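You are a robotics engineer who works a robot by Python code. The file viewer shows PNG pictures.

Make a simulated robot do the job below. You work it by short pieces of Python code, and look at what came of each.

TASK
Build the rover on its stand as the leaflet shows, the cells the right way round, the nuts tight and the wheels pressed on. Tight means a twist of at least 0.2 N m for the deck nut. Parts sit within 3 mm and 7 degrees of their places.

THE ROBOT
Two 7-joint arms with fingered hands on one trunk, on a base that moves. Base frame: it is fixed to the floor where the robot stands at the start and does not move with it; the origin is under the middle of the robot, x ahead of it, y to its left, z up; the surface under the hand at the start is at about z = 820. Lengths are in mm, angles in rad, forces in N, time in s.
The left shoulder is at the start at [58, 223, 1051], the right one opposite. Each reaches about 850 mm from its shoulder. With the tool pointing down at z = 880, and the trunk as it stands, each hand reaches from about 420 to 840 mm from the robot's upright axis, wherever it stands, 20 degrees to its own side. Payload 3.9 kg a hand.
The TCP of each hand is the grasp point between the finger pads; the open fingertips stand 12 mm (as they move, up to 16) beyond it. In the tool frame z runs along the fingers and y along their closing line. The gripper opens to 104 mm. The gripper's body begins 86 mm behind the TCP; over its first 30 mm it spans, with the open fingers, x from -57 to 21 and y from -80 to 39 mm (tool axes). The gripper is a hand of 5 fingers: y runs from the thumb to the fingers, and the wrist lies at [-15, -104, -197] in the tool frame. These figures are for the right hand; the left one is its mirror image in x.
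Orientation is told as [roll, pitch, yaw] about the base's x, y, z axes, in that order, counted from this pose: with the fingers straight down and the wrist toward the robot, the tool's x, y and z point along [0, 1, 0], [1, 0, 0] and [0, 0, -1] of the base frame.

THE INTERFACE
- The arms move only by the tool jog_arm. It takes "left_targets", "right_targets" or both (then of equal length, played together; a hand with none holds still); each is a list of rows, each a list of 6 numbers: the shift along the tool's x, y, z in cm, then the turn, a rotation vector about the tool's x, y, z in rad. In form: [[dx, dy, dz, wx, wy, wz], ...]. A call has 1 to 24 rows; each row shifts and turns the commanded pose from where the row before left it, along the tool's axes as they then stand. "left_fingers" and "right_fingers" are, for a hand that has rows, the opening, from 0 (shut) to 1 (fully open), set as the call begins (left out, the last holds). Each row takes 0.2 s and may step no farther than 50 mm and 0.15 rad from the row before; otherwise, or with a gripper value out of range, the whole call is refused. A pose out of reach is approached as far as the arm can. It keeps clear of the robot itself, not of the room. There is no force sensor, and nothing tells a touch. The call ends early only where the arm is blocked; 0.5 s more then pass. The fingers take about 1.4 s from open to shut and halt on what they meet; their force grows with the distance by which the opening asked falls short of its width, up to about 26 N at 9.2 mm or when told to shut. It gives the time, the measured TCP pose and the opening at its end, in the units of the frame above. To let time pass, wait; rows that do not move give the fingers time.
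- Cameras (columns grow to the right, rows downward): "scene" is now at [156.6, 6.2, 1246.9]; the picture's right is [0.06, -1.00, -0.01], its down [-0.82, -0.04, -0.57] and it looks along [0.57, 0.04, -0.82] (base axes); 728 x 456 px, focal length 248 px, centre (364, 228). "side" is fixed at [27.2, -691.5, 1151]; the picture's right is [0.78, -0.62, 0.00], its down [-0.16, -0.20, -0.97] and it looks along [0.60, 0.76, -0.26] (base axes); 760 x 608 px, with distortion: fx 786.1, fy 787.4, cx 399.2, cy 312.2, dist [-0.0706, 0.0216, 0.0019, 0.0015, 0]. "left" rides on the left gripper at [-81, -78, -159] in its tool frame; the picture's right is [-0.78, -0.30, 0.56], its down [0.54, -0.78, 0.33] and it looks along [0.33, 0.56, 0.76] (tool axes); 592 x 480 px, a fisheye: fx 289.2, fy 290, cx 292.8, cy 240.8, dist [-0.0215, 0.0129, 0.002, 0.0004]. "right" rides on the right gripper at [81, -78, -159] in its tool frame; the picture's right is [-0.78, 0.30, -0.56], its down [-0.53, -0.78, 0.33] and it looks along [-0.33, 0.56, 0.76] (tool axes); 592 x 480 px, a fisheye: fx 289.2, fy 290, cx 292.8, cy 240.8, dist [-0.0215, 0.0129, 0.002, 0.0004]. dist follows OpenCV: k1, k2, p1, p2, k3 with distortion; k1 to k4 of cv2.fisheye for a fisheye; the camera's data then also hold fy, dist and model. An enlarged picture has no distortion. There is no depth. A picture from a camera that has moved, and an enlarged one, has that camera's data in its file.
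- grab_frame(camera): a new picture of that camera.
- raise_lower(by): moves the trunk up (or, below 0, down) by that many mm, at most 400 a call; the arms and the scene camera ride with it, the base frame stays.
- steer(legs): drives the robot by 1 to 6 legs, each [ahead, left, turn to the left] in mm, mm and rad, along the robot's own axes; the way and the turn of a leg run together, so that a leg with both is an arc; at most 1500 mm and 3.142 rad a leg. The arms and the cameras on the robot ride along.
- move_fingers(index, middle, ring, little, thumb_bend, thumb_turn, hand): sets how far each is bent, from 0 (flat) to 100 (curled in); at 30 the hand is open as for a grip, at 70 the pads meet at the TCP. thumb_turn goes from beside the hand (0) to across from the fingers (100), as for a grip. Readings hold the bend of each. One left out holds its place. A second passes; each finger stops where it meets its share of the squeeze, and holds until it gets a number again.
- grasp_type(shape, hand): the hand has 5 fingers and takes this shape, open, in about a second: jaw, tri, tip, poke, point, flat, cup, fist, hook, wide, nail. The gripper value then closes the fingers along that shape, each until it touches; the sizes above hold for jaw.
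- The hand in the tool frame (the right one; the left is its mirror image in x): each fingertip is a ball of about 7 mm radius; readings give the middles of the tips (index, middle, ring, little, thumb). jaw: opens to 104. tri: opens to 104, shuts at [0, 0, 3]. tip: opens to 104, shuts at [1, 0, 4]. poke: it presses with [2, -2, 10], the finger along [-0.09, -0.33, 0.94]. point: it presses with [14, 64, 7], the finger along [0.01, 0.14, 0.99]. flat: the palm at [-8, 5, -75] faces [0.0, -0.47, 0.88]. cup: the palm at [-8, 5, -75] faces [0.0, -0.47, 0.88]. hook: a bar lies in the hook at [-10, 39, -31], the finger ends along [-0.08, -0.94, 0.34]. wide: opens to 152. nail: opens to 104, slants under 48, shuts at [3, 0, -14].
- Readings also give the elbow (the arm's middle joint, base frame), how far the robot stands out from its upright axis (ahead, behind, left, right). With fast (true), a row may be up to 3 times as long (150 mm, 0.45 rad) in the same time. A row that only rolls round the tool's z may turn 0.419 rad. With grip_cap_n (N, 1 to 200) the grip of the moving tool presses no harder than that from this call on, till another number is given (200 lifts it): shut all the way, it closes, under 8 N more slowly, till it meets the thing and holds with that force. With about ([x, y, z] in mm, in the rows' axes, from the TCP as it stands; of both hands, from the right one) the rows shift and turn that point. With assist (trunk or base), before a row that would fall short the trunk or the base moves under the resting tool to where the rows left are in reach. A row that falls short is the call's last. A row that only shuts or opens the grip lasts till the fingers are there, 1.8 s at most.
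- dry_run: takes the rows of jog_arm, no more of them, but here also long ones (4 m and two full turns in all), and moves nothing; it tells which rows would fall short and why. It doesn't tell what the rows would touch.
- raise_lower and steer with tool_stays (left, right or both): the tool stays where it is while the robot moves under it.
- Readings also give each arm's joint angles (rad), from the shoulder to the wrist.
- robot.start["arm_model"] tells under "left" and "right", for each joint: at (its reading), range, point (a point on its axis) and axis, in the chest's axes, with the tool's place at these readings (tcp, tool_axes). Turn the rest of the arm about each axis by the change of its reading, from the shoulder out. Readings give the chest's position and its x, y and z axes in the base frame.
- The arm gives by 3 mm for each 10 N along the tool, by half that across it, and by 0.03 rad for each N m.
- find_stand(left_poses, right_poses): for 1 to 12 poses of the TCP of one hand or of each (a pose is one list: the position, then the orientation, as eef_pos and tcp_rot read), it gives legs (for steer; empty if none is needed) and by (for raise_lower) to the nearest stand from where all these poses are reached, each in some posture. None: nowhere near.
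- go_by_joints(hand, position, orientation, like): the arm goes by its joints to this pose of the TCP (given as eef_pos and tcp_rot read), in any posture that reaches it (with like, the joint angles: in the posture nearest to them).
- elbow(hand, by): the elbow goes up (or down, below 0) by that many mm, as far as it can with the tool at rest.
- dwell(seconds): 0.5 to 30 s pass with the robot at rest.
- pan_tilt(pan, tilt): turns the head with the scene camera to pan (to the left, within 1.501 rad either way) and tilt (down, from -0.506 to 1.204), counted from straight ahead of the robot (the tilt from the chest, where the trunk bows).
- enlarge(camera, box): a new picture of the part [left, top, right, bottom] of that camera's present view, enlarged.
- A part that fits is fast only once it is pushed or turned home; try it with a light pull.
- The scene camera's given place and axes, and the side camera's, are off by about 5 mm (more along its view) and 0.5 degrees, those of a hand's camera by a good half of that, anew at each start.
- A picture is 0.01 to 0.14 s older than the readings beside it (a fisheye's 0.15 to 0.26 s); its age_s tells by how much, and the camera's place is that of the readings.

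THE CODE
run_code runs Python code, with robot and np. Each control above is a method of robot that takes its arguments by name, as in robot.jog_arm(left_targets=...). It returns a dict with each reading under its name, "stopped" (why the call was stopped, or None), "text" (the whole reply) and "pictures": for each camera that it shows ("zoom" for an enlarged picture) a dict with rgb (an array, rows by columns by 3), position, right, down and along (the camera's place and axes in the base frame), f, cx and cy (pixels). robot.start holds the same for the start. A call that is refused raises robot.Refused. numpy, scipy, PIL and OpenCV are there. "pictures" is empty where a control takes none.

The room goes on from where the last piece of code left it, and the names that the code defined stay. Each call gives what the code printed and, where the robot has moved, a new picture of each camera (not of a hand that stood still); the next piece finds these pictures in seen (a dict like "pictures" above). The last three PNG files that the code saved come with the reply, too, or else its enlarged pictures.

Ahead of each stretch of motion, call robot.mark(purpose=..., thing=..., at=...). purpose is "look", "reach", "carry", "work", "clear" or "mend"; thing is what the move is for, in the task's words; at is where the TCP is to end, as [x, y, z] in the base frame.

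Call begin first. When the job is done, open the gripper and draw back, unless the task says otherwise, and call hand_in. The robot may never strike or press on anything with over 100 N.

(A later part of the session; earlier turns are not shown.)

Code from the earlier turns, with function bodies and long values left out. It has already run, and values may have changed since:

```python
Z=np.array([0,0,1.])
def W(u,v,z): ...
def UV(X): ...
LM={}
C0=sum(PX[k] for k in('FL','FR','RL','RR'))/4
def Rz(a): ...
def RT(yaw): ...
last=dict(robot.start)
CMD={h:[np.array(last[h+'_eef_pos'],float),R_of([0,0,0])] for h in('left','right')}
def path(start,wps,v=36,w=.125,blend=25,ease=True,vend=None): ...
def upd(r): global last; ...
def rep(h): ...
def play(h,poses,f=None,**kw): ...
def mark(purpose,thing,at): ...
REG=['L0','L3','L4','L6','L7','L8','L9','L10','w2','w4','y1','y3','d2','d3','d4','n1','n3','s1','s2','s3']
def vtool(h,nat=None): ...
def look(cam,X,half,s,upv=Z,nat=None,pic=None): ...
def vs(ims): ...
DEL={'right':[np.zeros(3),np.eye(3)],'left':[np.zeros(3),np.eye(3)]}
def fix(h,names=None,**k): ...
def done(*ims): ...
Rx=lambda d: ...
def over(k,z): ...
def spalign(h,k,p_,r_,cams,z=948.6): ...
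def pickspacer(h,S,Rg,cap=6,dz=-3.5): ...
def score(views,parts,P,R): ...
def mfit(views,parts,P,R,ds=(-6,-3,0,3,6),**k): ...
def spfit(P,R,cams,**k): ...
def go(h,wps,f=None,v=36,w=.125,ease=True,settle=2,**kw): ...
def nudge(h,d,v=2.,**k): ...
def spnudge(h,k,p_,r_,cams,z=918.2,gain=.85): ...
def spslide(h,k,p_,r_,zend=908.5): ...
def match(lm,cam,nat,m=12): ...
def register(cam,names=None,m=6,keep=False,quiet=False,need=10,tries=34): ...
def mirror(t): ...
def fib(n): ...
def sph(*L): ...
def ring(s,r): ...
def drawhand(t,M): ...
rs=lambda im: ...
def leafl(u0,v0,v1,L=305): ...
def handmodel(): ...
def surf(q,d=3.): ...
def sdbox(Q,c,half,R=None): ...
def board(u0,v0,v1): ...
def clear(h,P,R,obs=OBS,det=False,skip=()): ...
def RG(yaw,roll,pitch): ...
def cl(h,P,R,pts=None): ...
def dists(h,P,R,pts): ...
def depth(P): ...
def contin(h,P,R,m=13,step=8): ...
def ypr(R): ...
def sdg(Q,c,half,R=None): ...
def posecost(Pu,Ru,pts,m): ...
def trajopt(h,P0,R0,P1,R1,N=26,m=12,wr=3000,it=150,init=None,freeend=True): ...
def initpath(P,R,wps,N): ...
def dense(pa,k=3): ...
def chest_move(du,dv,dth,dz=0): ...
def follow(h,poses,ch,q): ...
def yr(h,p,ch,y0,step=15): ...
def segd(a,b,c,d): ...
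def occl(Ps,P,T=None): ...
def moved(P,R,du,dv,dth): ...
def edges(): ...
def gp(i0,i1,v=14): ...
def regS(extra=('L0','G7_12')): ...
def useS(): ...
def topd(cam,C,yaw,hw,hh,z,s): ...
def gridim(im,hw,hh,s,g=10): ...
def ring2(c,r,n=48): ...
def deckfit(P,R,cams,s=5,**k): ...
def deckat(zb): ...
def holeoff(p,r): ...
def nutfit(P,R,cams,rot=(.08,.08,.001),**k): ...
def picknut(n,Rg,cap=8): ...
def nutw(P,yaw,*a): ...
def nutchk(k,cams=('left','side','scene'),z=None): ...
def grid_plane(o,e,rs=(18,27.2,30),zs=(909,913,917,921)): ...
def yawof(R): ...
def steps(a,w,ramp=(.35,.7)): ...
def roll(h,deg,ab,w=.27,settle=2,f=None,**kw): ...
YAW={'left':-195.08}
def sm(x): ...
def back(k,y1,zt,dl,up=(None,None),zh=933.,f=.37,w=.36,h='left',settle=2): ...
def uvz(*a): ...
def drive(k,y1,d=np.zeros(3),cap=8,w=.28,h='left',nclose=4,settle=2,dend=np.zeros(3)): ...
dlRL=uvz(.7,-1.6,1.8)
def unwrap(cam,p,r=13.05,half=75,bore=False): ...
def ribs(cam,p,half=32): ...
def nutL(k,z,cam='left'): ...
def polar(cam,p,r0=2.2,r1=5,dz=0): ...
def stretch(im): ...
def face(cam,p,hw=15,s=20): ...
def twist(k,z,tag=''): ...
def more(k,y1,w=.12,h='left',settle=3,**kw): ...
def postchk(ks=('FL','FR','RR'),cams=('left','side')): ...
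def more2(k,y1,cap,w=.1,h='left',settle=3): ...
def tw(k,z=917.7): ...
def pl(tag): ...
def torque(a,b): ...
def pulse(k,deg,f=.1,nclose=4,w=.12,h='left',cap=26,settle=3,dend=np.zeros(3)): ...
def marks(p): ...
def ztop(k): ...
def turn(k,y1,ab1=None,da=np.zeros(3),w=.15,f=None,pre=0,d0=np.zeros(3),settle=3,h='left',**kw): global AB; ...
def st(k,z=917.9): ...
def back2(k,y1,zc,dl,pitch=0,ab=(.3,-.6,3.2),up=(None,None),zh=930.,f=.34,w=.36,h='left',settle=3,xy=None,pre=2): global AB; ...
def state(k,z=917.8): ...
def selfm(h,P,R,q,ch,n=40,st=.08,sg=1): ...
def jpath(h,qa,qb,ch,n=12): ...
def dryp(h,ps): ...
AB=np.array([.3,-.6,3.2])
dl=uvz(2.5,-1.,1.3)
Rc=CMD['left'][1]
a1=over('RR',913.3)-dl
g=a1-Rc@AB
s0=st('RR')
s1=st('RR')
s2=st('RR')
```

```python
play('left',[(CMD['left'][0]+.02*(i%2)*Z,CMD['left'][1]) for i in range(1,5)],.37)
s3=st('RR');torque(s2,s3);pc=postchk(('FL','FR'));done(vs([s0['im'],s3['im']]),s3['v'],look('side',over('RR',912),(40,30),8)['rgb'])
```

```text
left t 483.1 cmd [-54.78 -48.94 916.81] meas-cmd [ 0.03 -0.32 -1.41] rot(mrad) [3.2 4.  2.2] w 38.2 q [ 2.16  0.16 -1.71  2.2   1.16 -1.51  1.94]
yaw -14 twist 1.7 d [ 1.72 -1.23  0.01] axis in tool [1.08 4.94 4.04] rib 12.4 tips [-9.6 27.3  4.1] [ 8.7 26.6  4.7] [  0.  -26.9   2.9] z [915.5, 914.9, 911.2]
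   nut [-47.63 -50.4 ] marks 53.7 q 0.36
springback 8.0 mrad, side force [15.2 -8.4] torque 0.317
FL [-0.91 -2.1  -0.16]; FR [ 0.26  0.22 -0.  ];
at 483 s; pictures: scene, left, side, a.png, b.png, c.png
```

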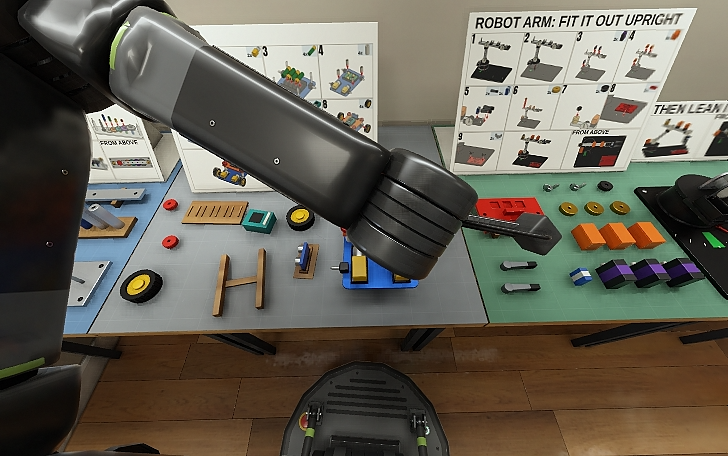

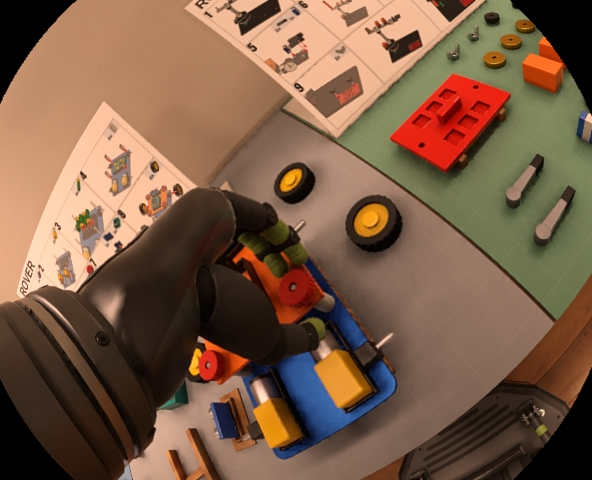

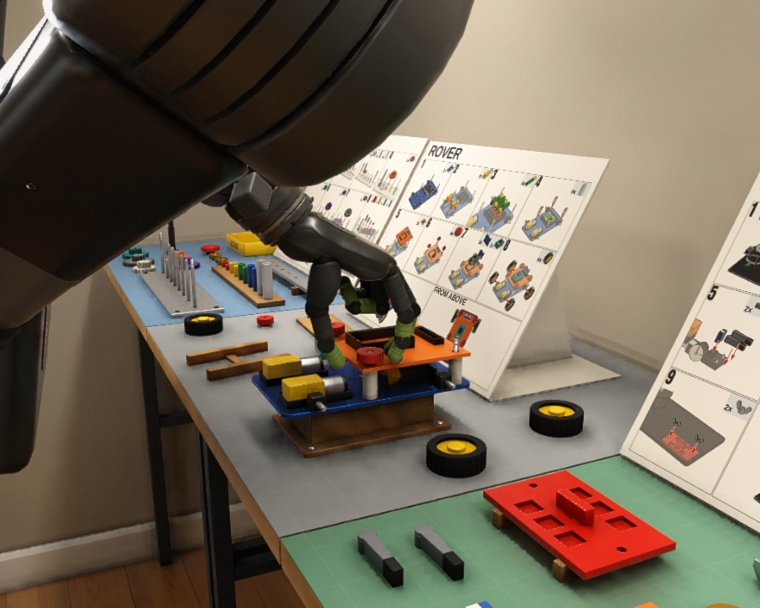

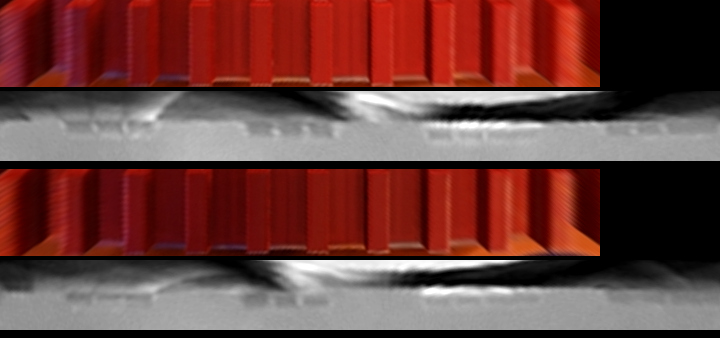

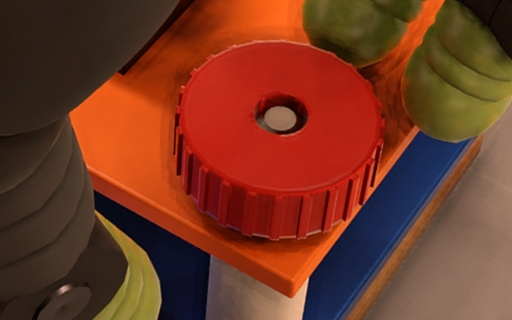

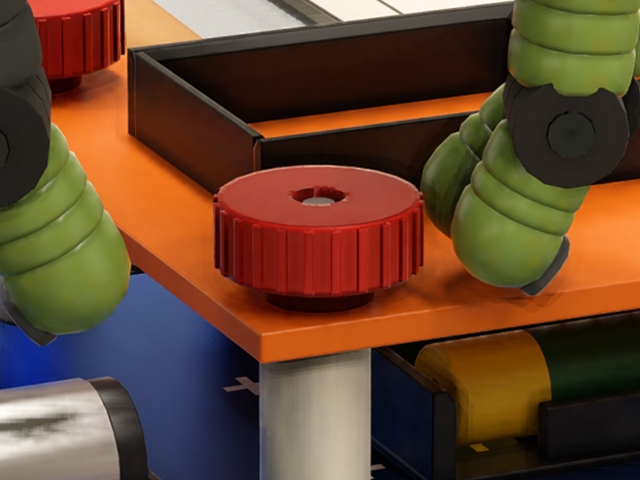

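```python
Rg_=RT(22)@Rx(-8);AB=np.array([-.3,-.6,3.2]);dl=uvz(2.0,-1.1,0.1);print(UV(C0+dlRL)-UV(C0))
g=over('RL',913.1)-dl-Rg_@AB;c0,R0=CMD['left'];Rg_=DEL['left'][1].T@Rg_
wps=[(c0+20*Z+2*R0[:,1],R0,14),(g+24*Z,Rg_,30),(g+6*Z,Rg_,12),(g,Rg_,4)]
ps=path(CMD['left'],wps);print(dryp('left',ps))
for p_,r_ in ps: print(UV(p_),round(yawof(r_)))
done()
```

```text
[ 0.7 -1.6  1.8]
every row is in reach
[-54.34 -49.05 921.44] -14
[-53.22 -46.11 932.09] -14
[-52.29 -33.45 937.52] -8
[-51.58 -13.45 938.17] -1
[-50.87   6.57 938.81] 6
[-50.16  26.58 939.45] 13
[-49.55  43.76 938.31] 20
[-49.29  51.35 931.19] 22
[-49.28  51.54 922.36] 22
[-49.28  51.54 917.58] 22
[-49.28  51.54 916.25] 22
at 483 s; pictures: scene, side, a.png
```

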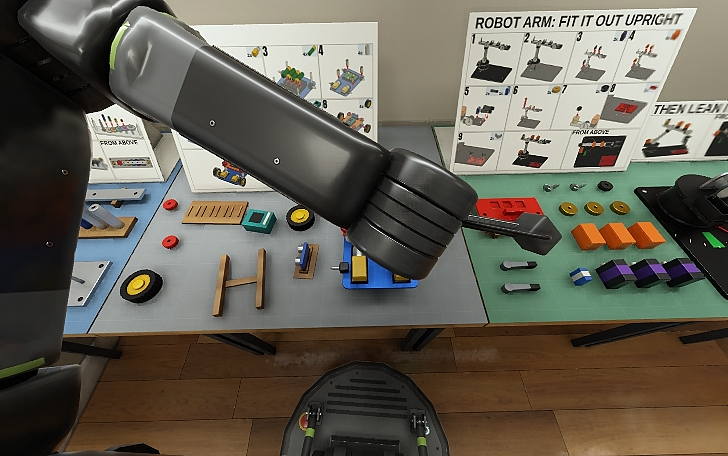

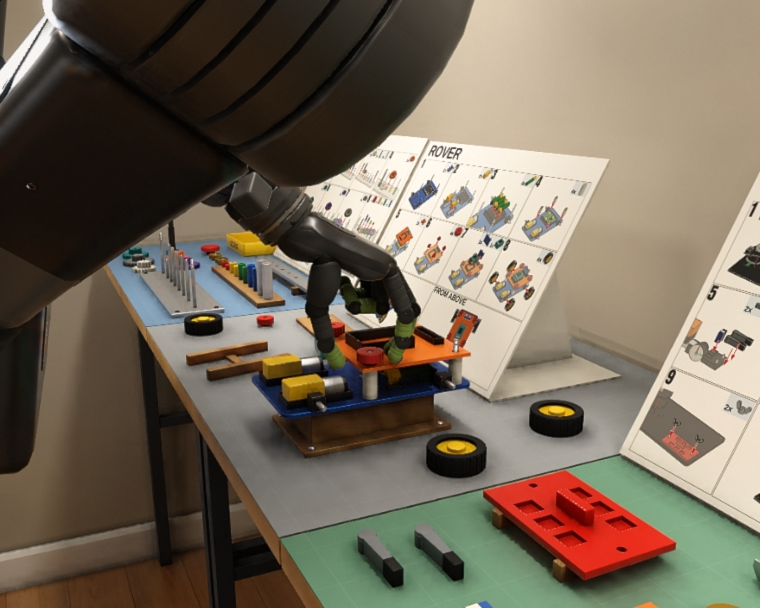

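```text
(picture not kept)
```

```python
dl=uvz(1.3,-1.4,.6);g=over('RL',913.1)-dl-Rg_@AB
wps=[(c0+21*Z+2*R0[:,1],R0,12),(g+25*Z,Rg_,30),(g+6*Z,Rg_,10),(g,Rg_,4)]
mark('work','deck nut, rear left',g);go('left',wps,f=.36,settle=3);YAW['left']=22
s0=st('RL');print(UV(s0['P']));done(s0['im'],s0['v'],look('side',over('RL',912),(40,30),8)['rgb'])
```

```text
left t 486.2 cmd [-48.59  51.83 915.75] meas-cmd [-0.38 -1.64 -0.65] rot(mrad) [ 2.  -1.  -3.9] w 37.9 q [ 2.27  0.18 -1.81  2.27  1.41 -1.77  2.47]
yaw 22 twist -4.9 d [ 0.72 -1.9   0.52] axis in tool [-0.17  0.45  3.07] rib 12.9 tips [-9.1 26.   4.2] [ 8.7 26.6  4.7] [  0.  -26.9   2.9] z [915.8, 915.5, 909.5]
   nut [-46.98  50.11] marks 30.6 q 0.12
[-47.87  49.93 916.28]
at 486 s; pictures: scene, left, side, a.png, b.png, c.png
```

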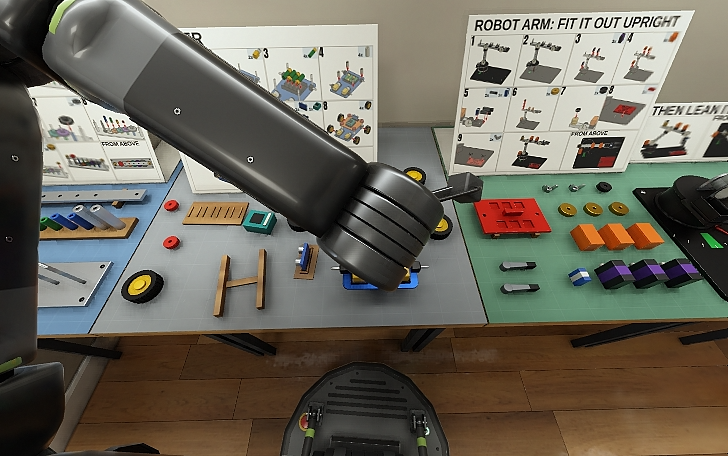

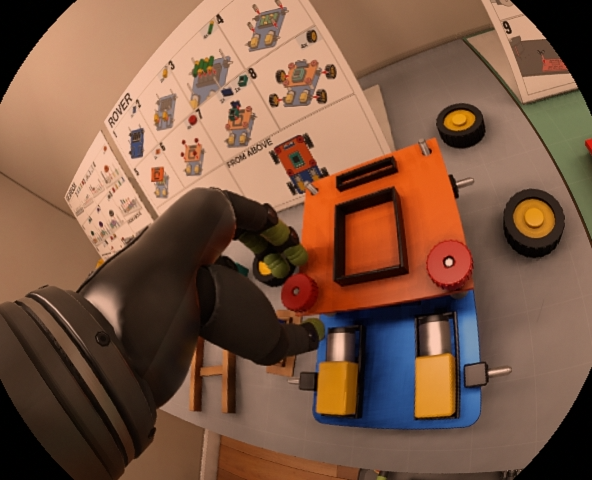

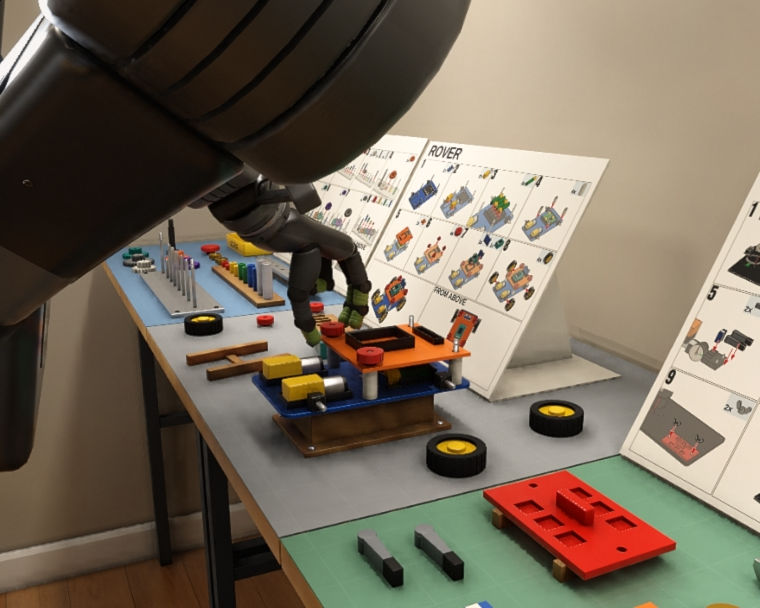

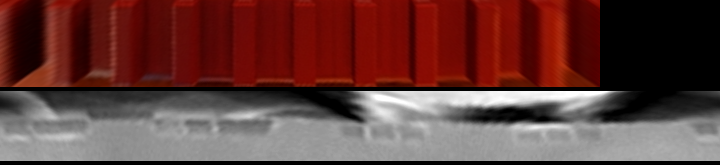

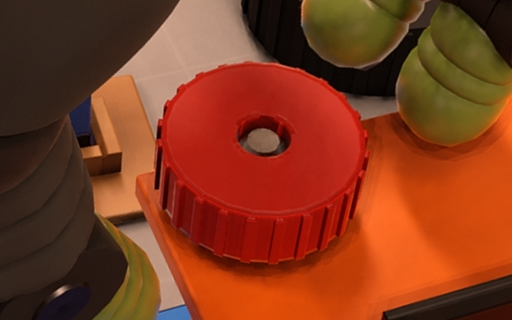

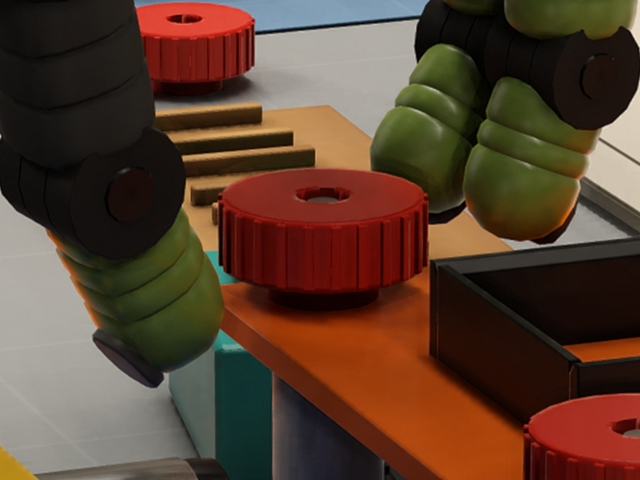

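```python
g0=CMD['left'][0].copy()
turn('RL',5,ab1=(-1.3,4.2,3.2),pre=6,d0=.1*Z,f=.05,grip_cap_n=200)
s1=st('RL');torque(s1,dict(s0,R=Rz(np.radians(-17))@s0['R'],P=s0['P']+(CMD['left'][0]-g0)));done(vs([s0['im'],s1['im']]),s1['v'],look('side',over('RL',912),(40,30),8)['rgb'])
```

```text
left t 489.1 cmd [-53.32  52.4  915.16] meas-cmd [-0.67  3.97  0.44] rot(mrad) [9.3 2.2 7. ] w 6.6 q [ 2.29  0.3  -1.82  2.4   1.26 -1.64  2.25]
yaw 5 twist 5.8 d [1.54 3.64 1.31] axis in tool [-5.18  3.73  3.69] rib 7.7 tips [-9.3 17.6  4.6] [9.8 4.2 1.9] [ 3.  -5.8  0.3] z [914.3, 915.3, 915.4]
   nut [-47.11  51.3 ] marks 11.9 q 0.45
springback 10.7 mrad, side force [ 5.5 36.9] torque 0.157
at 490 s; pictures: scene, left, side, a.png, b.png, c.png
```

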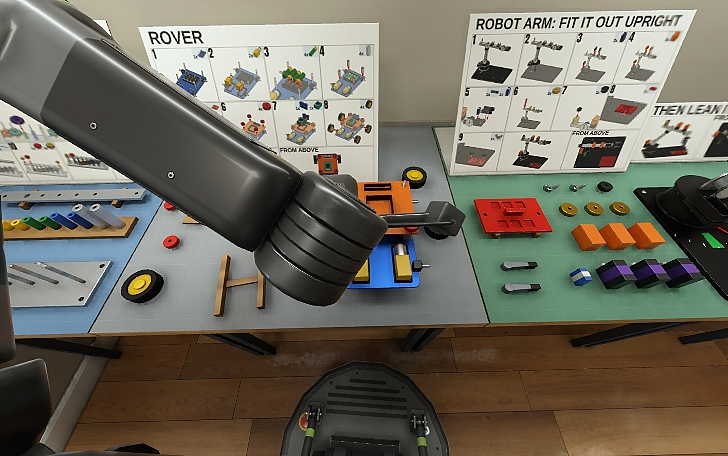

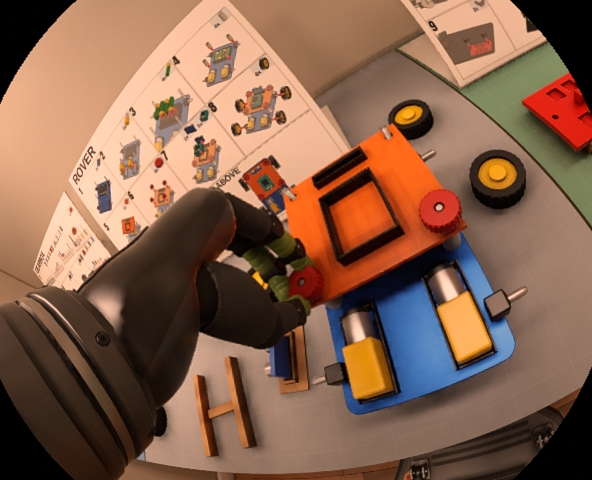

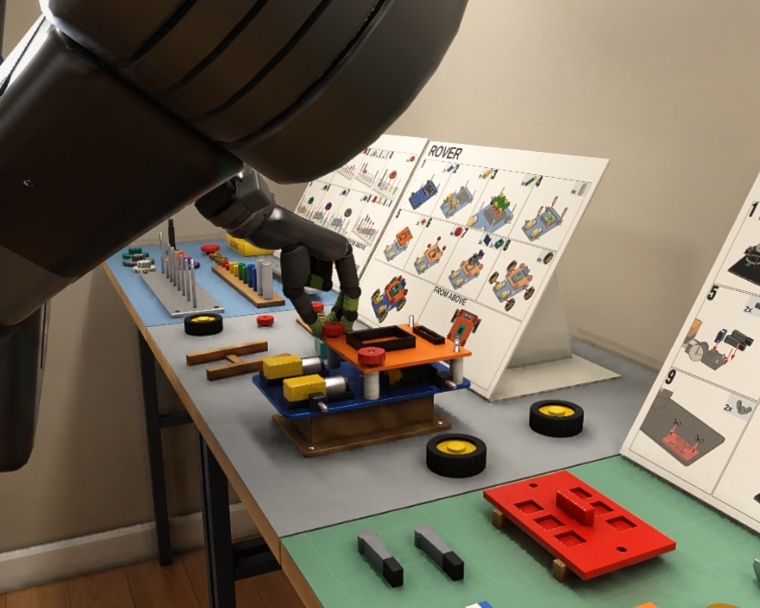

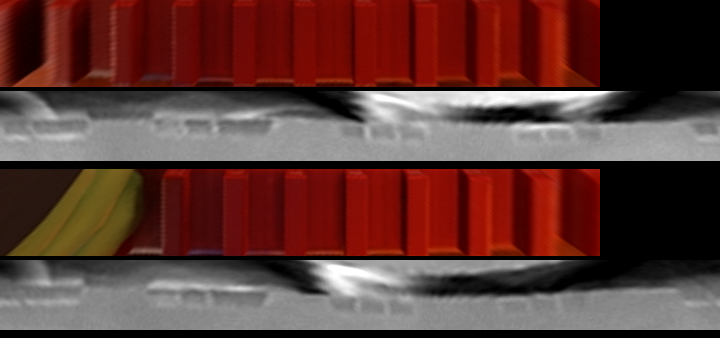

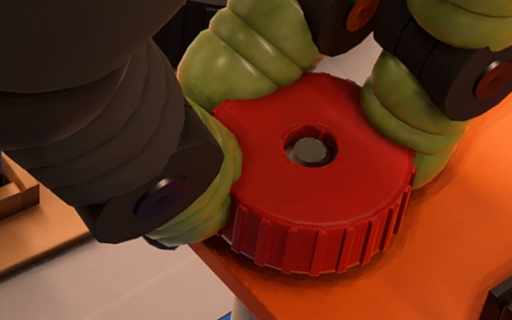

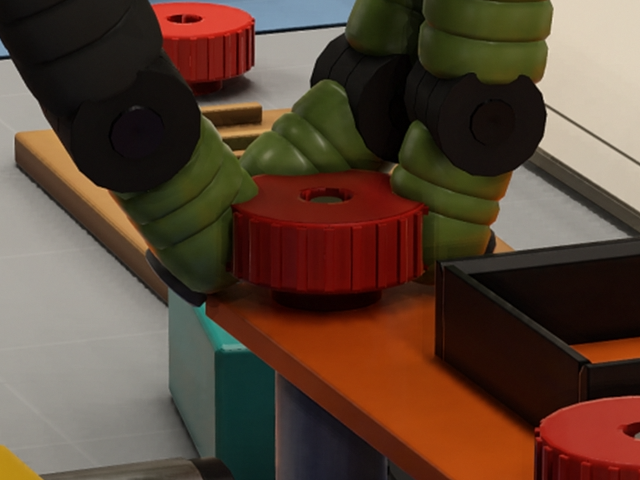

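```python
dl=uvz(.7,-1.9,.5)
back2('RL',22,912.8,dl,pitch=-8,ab=(.5,-.2,3.2),f=.35,pre=5,w=.15)
s0b=st('RL');print(UV(s0b['P']));done(vs([s0['im'],s0b['im']]),s0b['v'],look('side',over('RL',912),(40,30),8)['rgb'])
```

```text
left t 496.7 cmd [-48.05  51.45 915.5 ] meas-cmd [-1.26 -0.2  -1.5 ] rot(mrad) [ 5.5 -0.4 -2.1] w 38.7 q [ 2.27  0.19 -1.81  2.28  1.41 -1.77  2.47]
yaw 22 twist -3.1 d [ 0.7  -0.12 -0.83] axis in tool [-1.63 -1.19  1.2 ] rib 7.7 tips [-8.4 25.1  4.1] [ 9.1 25.2  2.6] [  0.5 -27.2   3. ] z [914.1, 915.7, 907.9]
   nut [-47.69  49.44] marks 18.0 q 0.08
[-47.35  51.33 914.66]
at 497 s; pictures: scene, left, side, a.png, b.png, c.png
```

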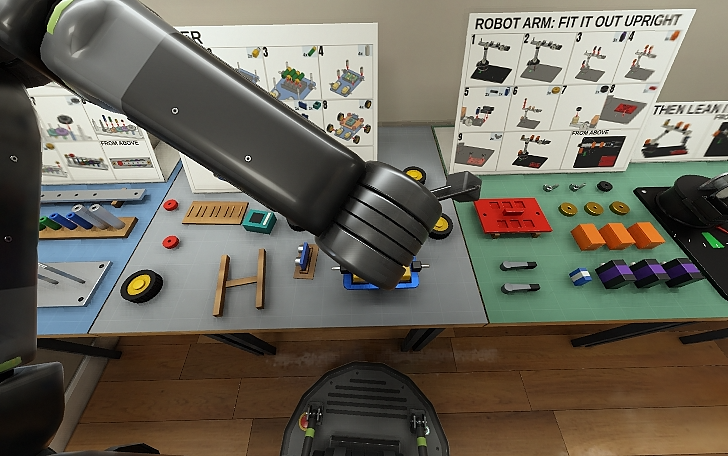

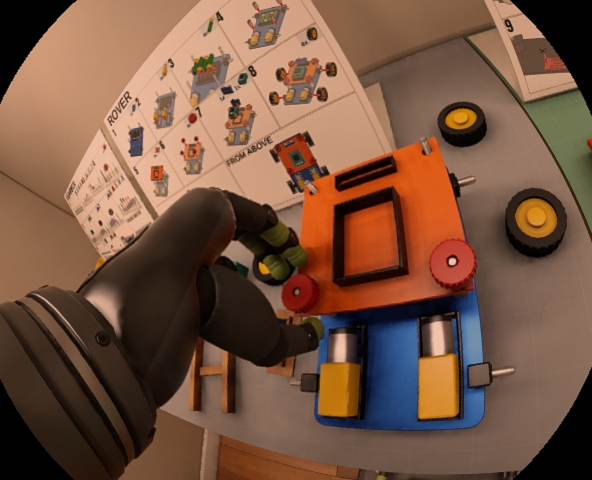

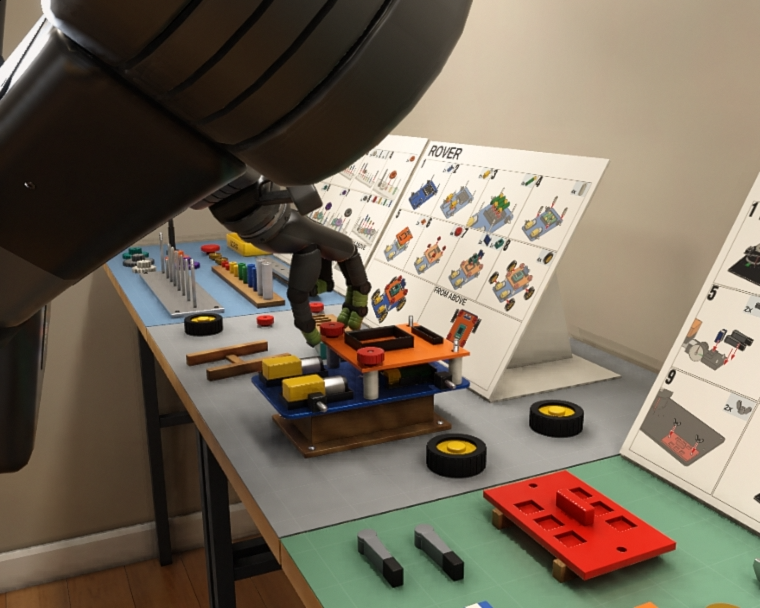

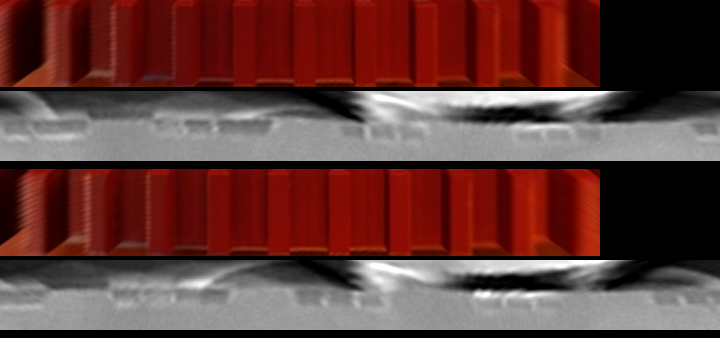

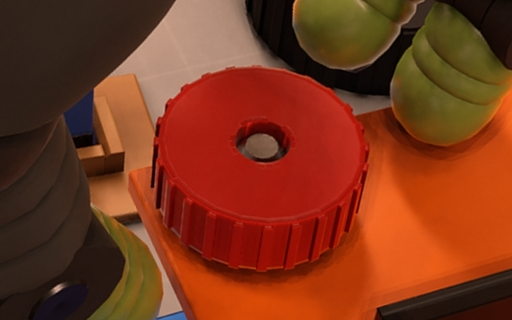

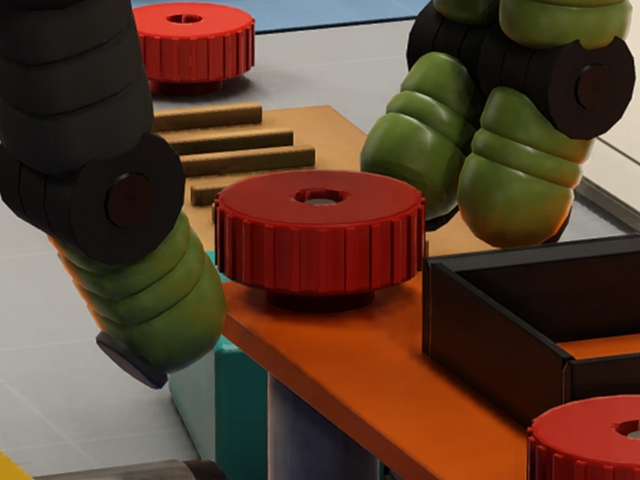

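```python
g0=CMD['left'][0].copy()
turn('RL',8,ab1=(2.4,5.4,3.2),pre=7,d0=1.6*Z,f=.05,grip_cap_n=200)
s1=st('RL');torque(s1,dict(s0b,R=Rz(np.radians(-14))@s0b['R'],P=s0b['P']+(CMD['left'][0]-g0)));done(vs([s0b['im'],s1['im']]),s1['v'],look('side',over('RL',912),(40,30),8)['rgb'])
```

```text
left t 499.8 cmd [-53.41  48.82 916.32] meas-cmd [-2.4   1.74  0.38] rot(mrad) [7.1 6.7 3.7] w 7.5 q [ 2.29  0.27 -1.8   2.37  1.31 -1.67  2.29]
yaw 8 twist 4.4 d [-0.68  2.    1.46] axis in tool [-1.81  5.73  5.28] rib 12.2 tips [-10.8  16.6   6.2] [ 9.9 -5.1 -3.8] [ -0.6 -10.    1.2] z [913.8, 920.9, 915.3]
   nut [-47.51  49.97] marks 88.9 q 0.20
springback 7.5 mrad, side force [-9.1 14.1] torque 0.165
at 500 s; pictures: scene, left, side, a.png, b.png, c.png
```

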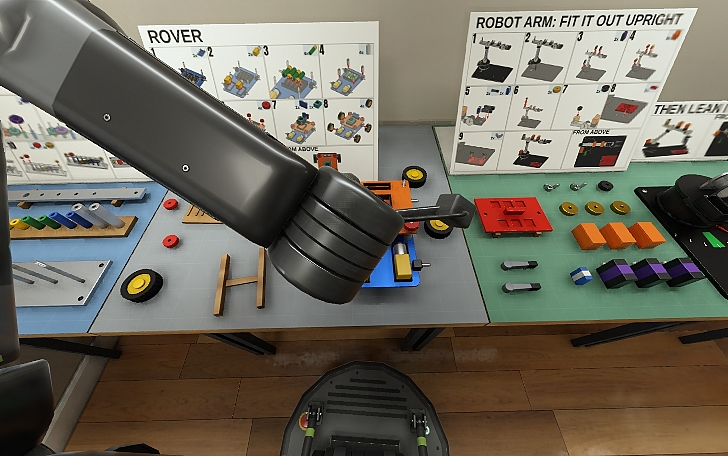

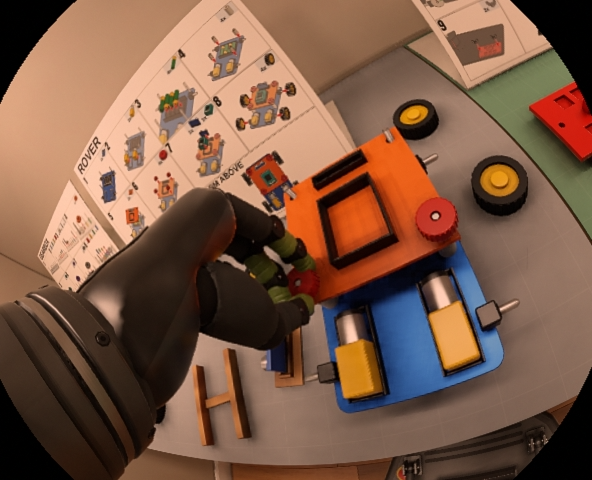

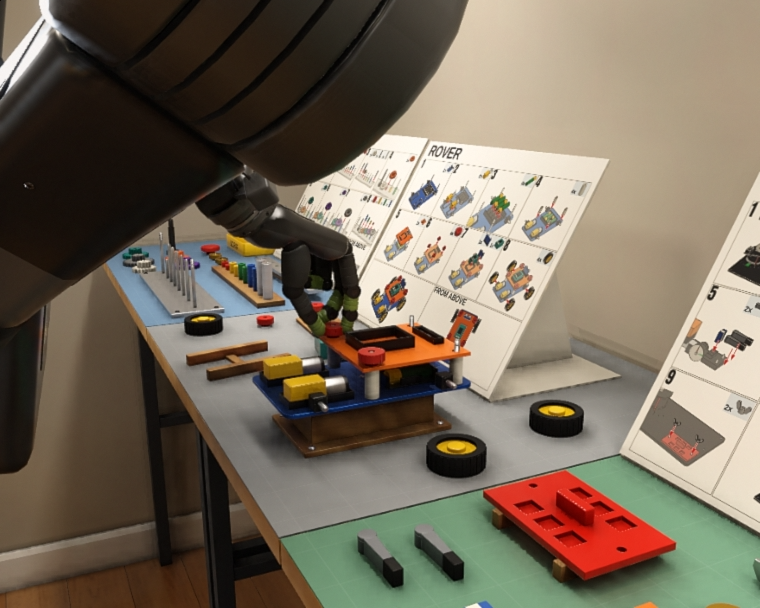

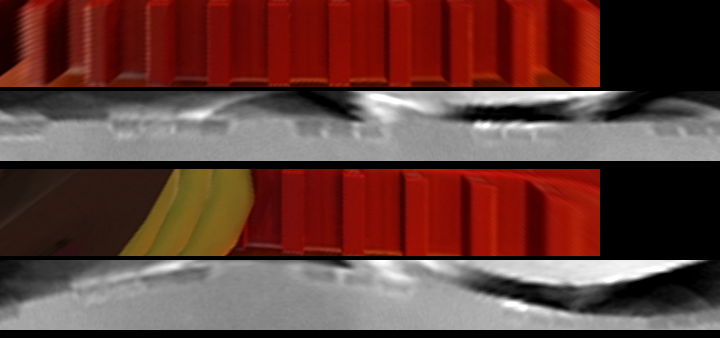

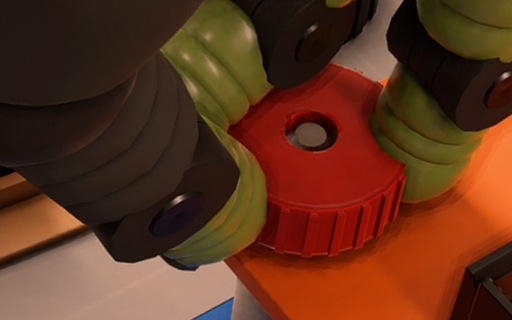

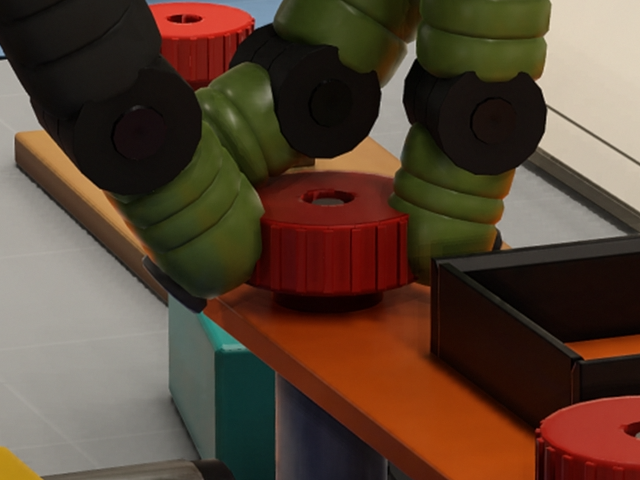

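```python
print(last['left_bend'])
play('left',[(CMD['left'][0]+.02*(i%2)*Z,CMD['left'][1]) for i in range(1,7)],.42)
print(last['left_bend'],last['left_fingertips'])
s2=st('RL');torque(s1,s2);done(vs([s0b['im'],s2['im']]),s2['v'],look('side',over('RL',922),(50,40),7)['rgb'])
```

```text
[60.0, 75.0, 99.0, 100.0, 66.0, 100.0]
left t 502.6 cmd [-53.41  48.82 916.32] meas-cmd [-9.35  1.26  2.68] rot(mrad) [7.3 4.7 3.7] w 38.5 q [ 2.29  0.27 -1.79  2.38  1.32 -1.67  2.3 ]
[52.0, 73.0, 95.0, 96.0, 55.0, 100.0] [[-9.2, 29.9, 4.4], [9.8, 5.5, -3.8], [25.3, -6.4, -56.4], [35.3, -8.2, -62.1], [0.3, -30.3, 2.8]]
yaw 8 twist 3.5 d [-8.49  1.06  4.03] axis in tool [-1.66 14.3   9.05] rib 2.5 tips [-9.2 29.9  4.4] [ 9.8  5.5 -3.8] [  0.3 -30.3   2.8] z [920.0, 924.9, 913.5]
   nut [-46.43  50.49] marks 58.5 q 0.43
springback 0.9 mrad, side force [52.1  6.3] torque -0.055
at 503 s; pictures: scene, right, left, side, a.png, b.png, c.png
```

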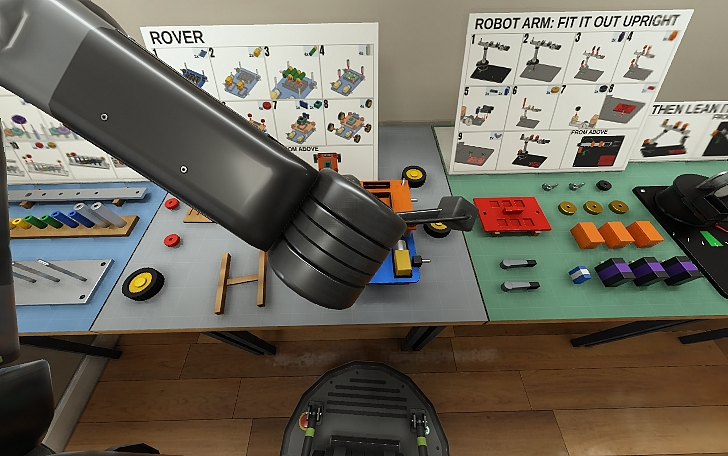

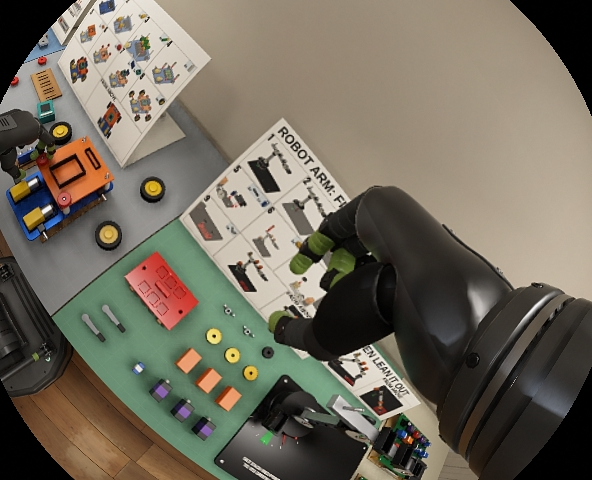

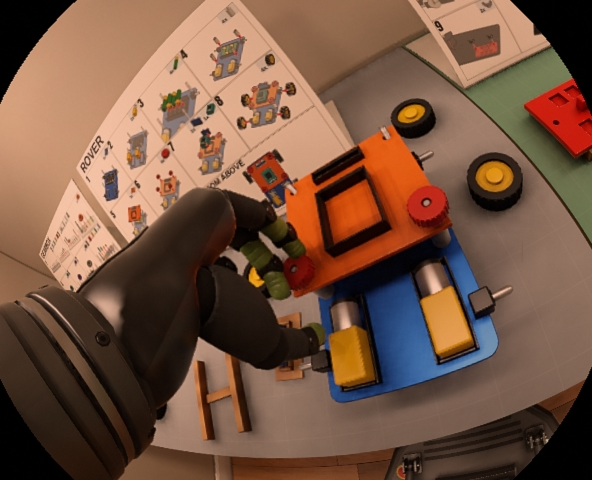

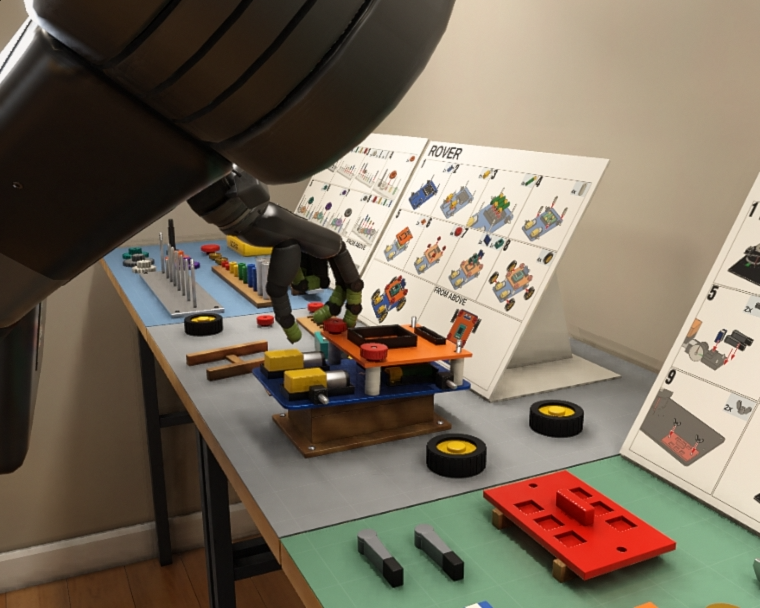

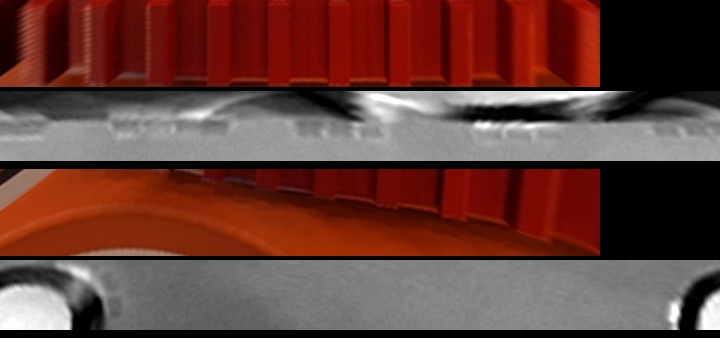

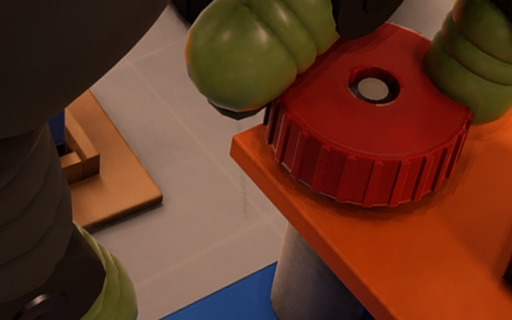

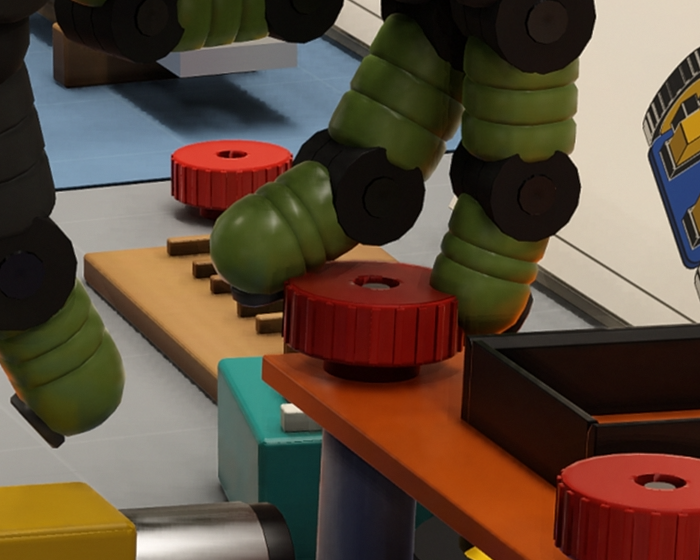

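```python
mark('mend','deck nut, rear left',CMD['left'][0]+18*Z)
r=upd(robot.move_fingers(middle=78,hand='left'));rep('left');print(last['left_bend'],last['left_fingertips'])
register('left',[n for n in REG if n in LM],quiet=True);P,R=vtool('left');print(UV(P)-UV(CMD['left'][0]))
done(look('left',P+R@[0,0,3],(32,20),8,upv=-R[:,2])['rgb'],look('side',over('RL',922),(50,40),7)['rgb'],look('side',W(-40,0,885),(130,70),4)['rgb'])
```

```text
left t 504.0 cmd [-53.41  48.82 916.32] meas-cmd [ 0.41 -1.34 -1.32] rot(mrad) [ 2.4  4.  -0. ] w 36.6 q [ 2.29  0.27 -1.8   2.37  1.29 -1.66  2.29]
[60.0, 79.0, 95.0, 96.0, 55.0, 100.0] [[-7.7, 20.4, 3.4], [9.7, -8.0, -14.1], [25.3, -6.4, -56.4], [35.3, -8.2, -62.1], [0.3, -30.3, 2.8]]
[ 1.57 -1.38 -0.08]
at 504 s; pictures: scene, right, left, side, a.png, b.png, c.png
```

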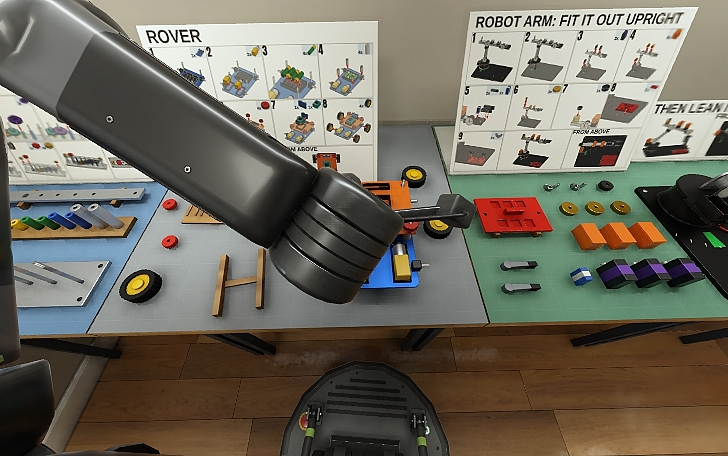

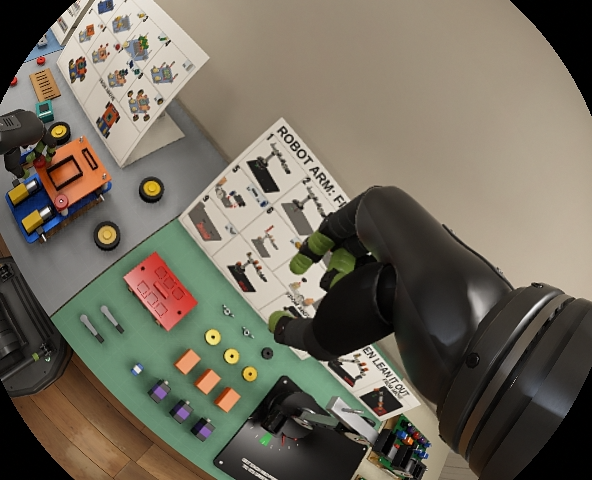

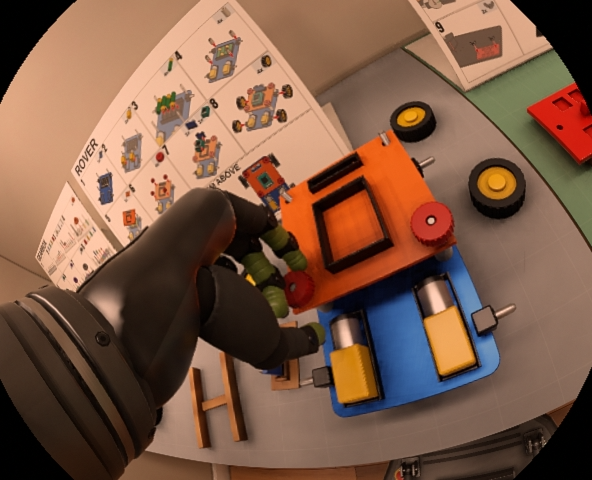

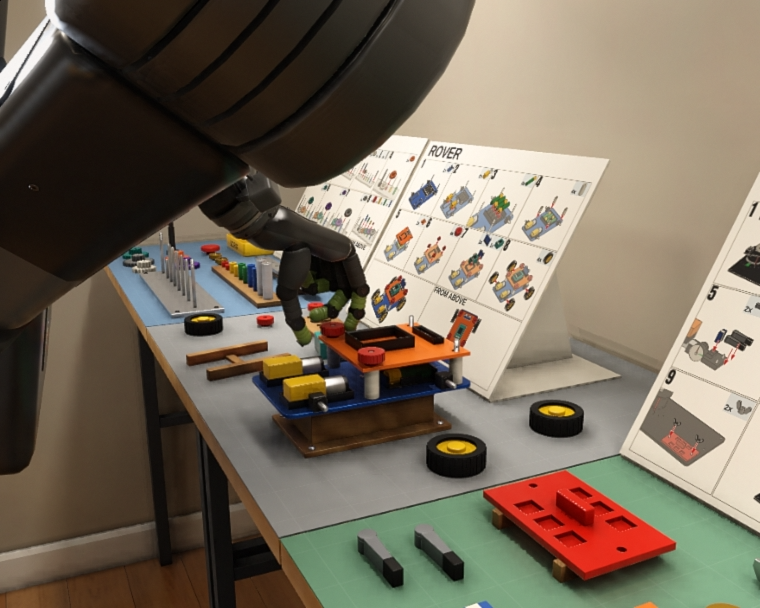

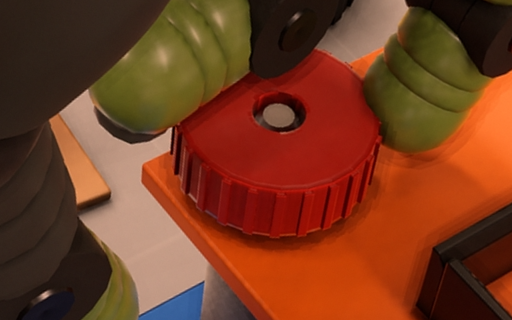

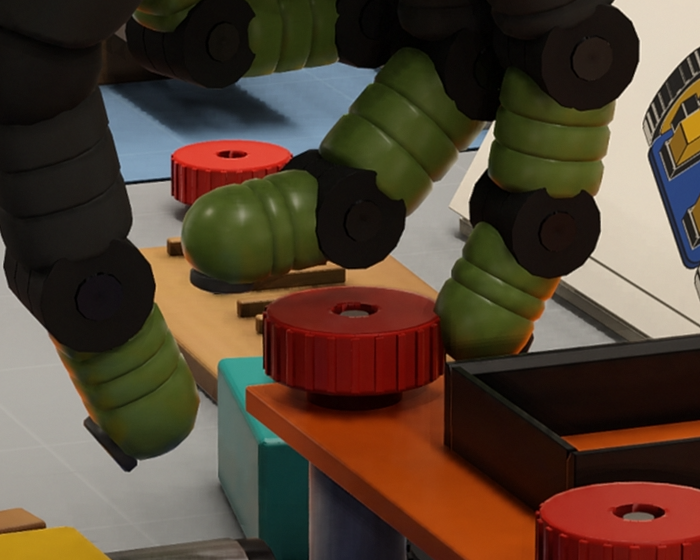

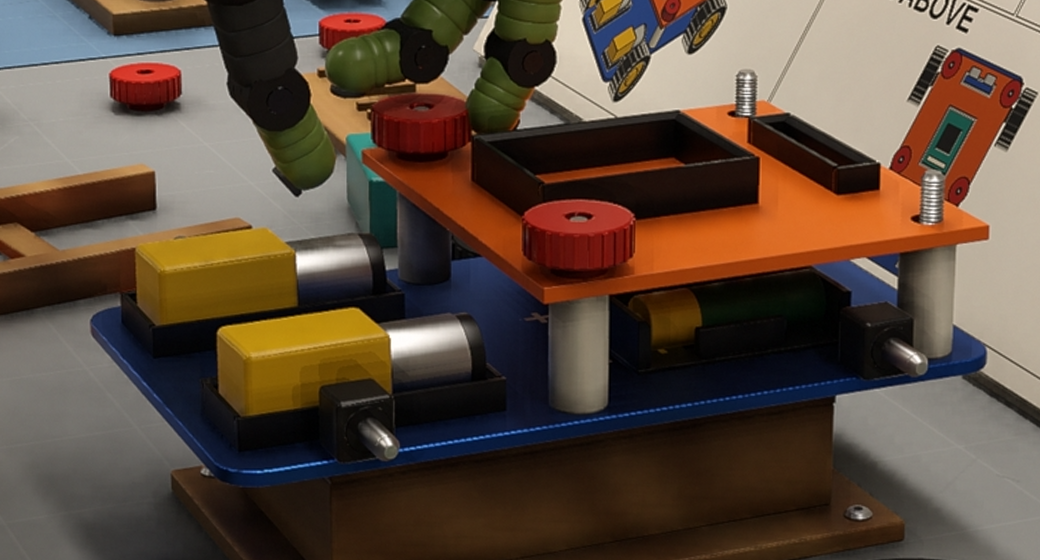

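```python
s2=st('RL')
c0,R0=CMD['left']
go('left',[(c0+3*R0[:,1]+.5*Z,R0,3),(c0+4*R0[:,1]+15*Z,R0,8)],settle=0)
Rg_=DEL['left'][1].T@RT(20)@Rx(-5);AB=np.array([.5,-.3,3.2]);dl=uvz(1.1,-1.2,.3);g=over('RL',912.7)-dl-Rg_@AB
go('left',[(g+19*Z,Rg_,4)],w=.06,f=.36,settle=2);YAW['left']=20
print(last['left_bend'],last['left_fingertips']);fix('left')
done(vs([s0b['im'],s2['im']]))
```

```text
yaw 8 twist -0.2 d [ 1.57 -1.38 -0.08] axis in tool [1.67 4.85 3.62] rib 6.9 tips [-7.7 20.4  3.4] [  9.7  -8.  -14.1] [  0.3 -30.3   2.8] z [915.6, 929.1, 909.4]
   nut [-46.83  49.83] marks 59.0 q 0.16
left t 505.1 cmd [-49.48  49.37 931.87] meas-cmd [-0.74 -0.99 -1.87] rot(mrad) [ 2.4  4.  -0. ] w 34.9 q [ 2.31  0.29 -1.77  2.35  1.33 -1.66  2.25]
left t 506.8 cmd [-48.23  50.83 934.61] meas-cmd [ 0.04 -0.47 -2.01] rot(mrad) [ 5.   4.9 -1.7] w 37.0 q [ 2.3   0.25 -1.77  2.25  1.46 -1.72  2.36]
[55.0, 56.0, 95.0, 96.0, 55.0, 100.0] [[-9.0, 26.4, 4.0], [9.1, 24.9, 3.7], [25.3, -6.4, -56.4], [35.3, -8.2, -62.1], [0.3, -26.9, 2.6]]
left reg n 10 med 0.02 bad [] e [ 0.48 -0.98 -1.24]
left true [-47.05  50.16 933.45] true-cmd [ 1.18 -0.67 -1.16] rot mrad [ 4.9  6.2 -0.4]
at 507 s; pictures: scene, left, side, a.png
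```

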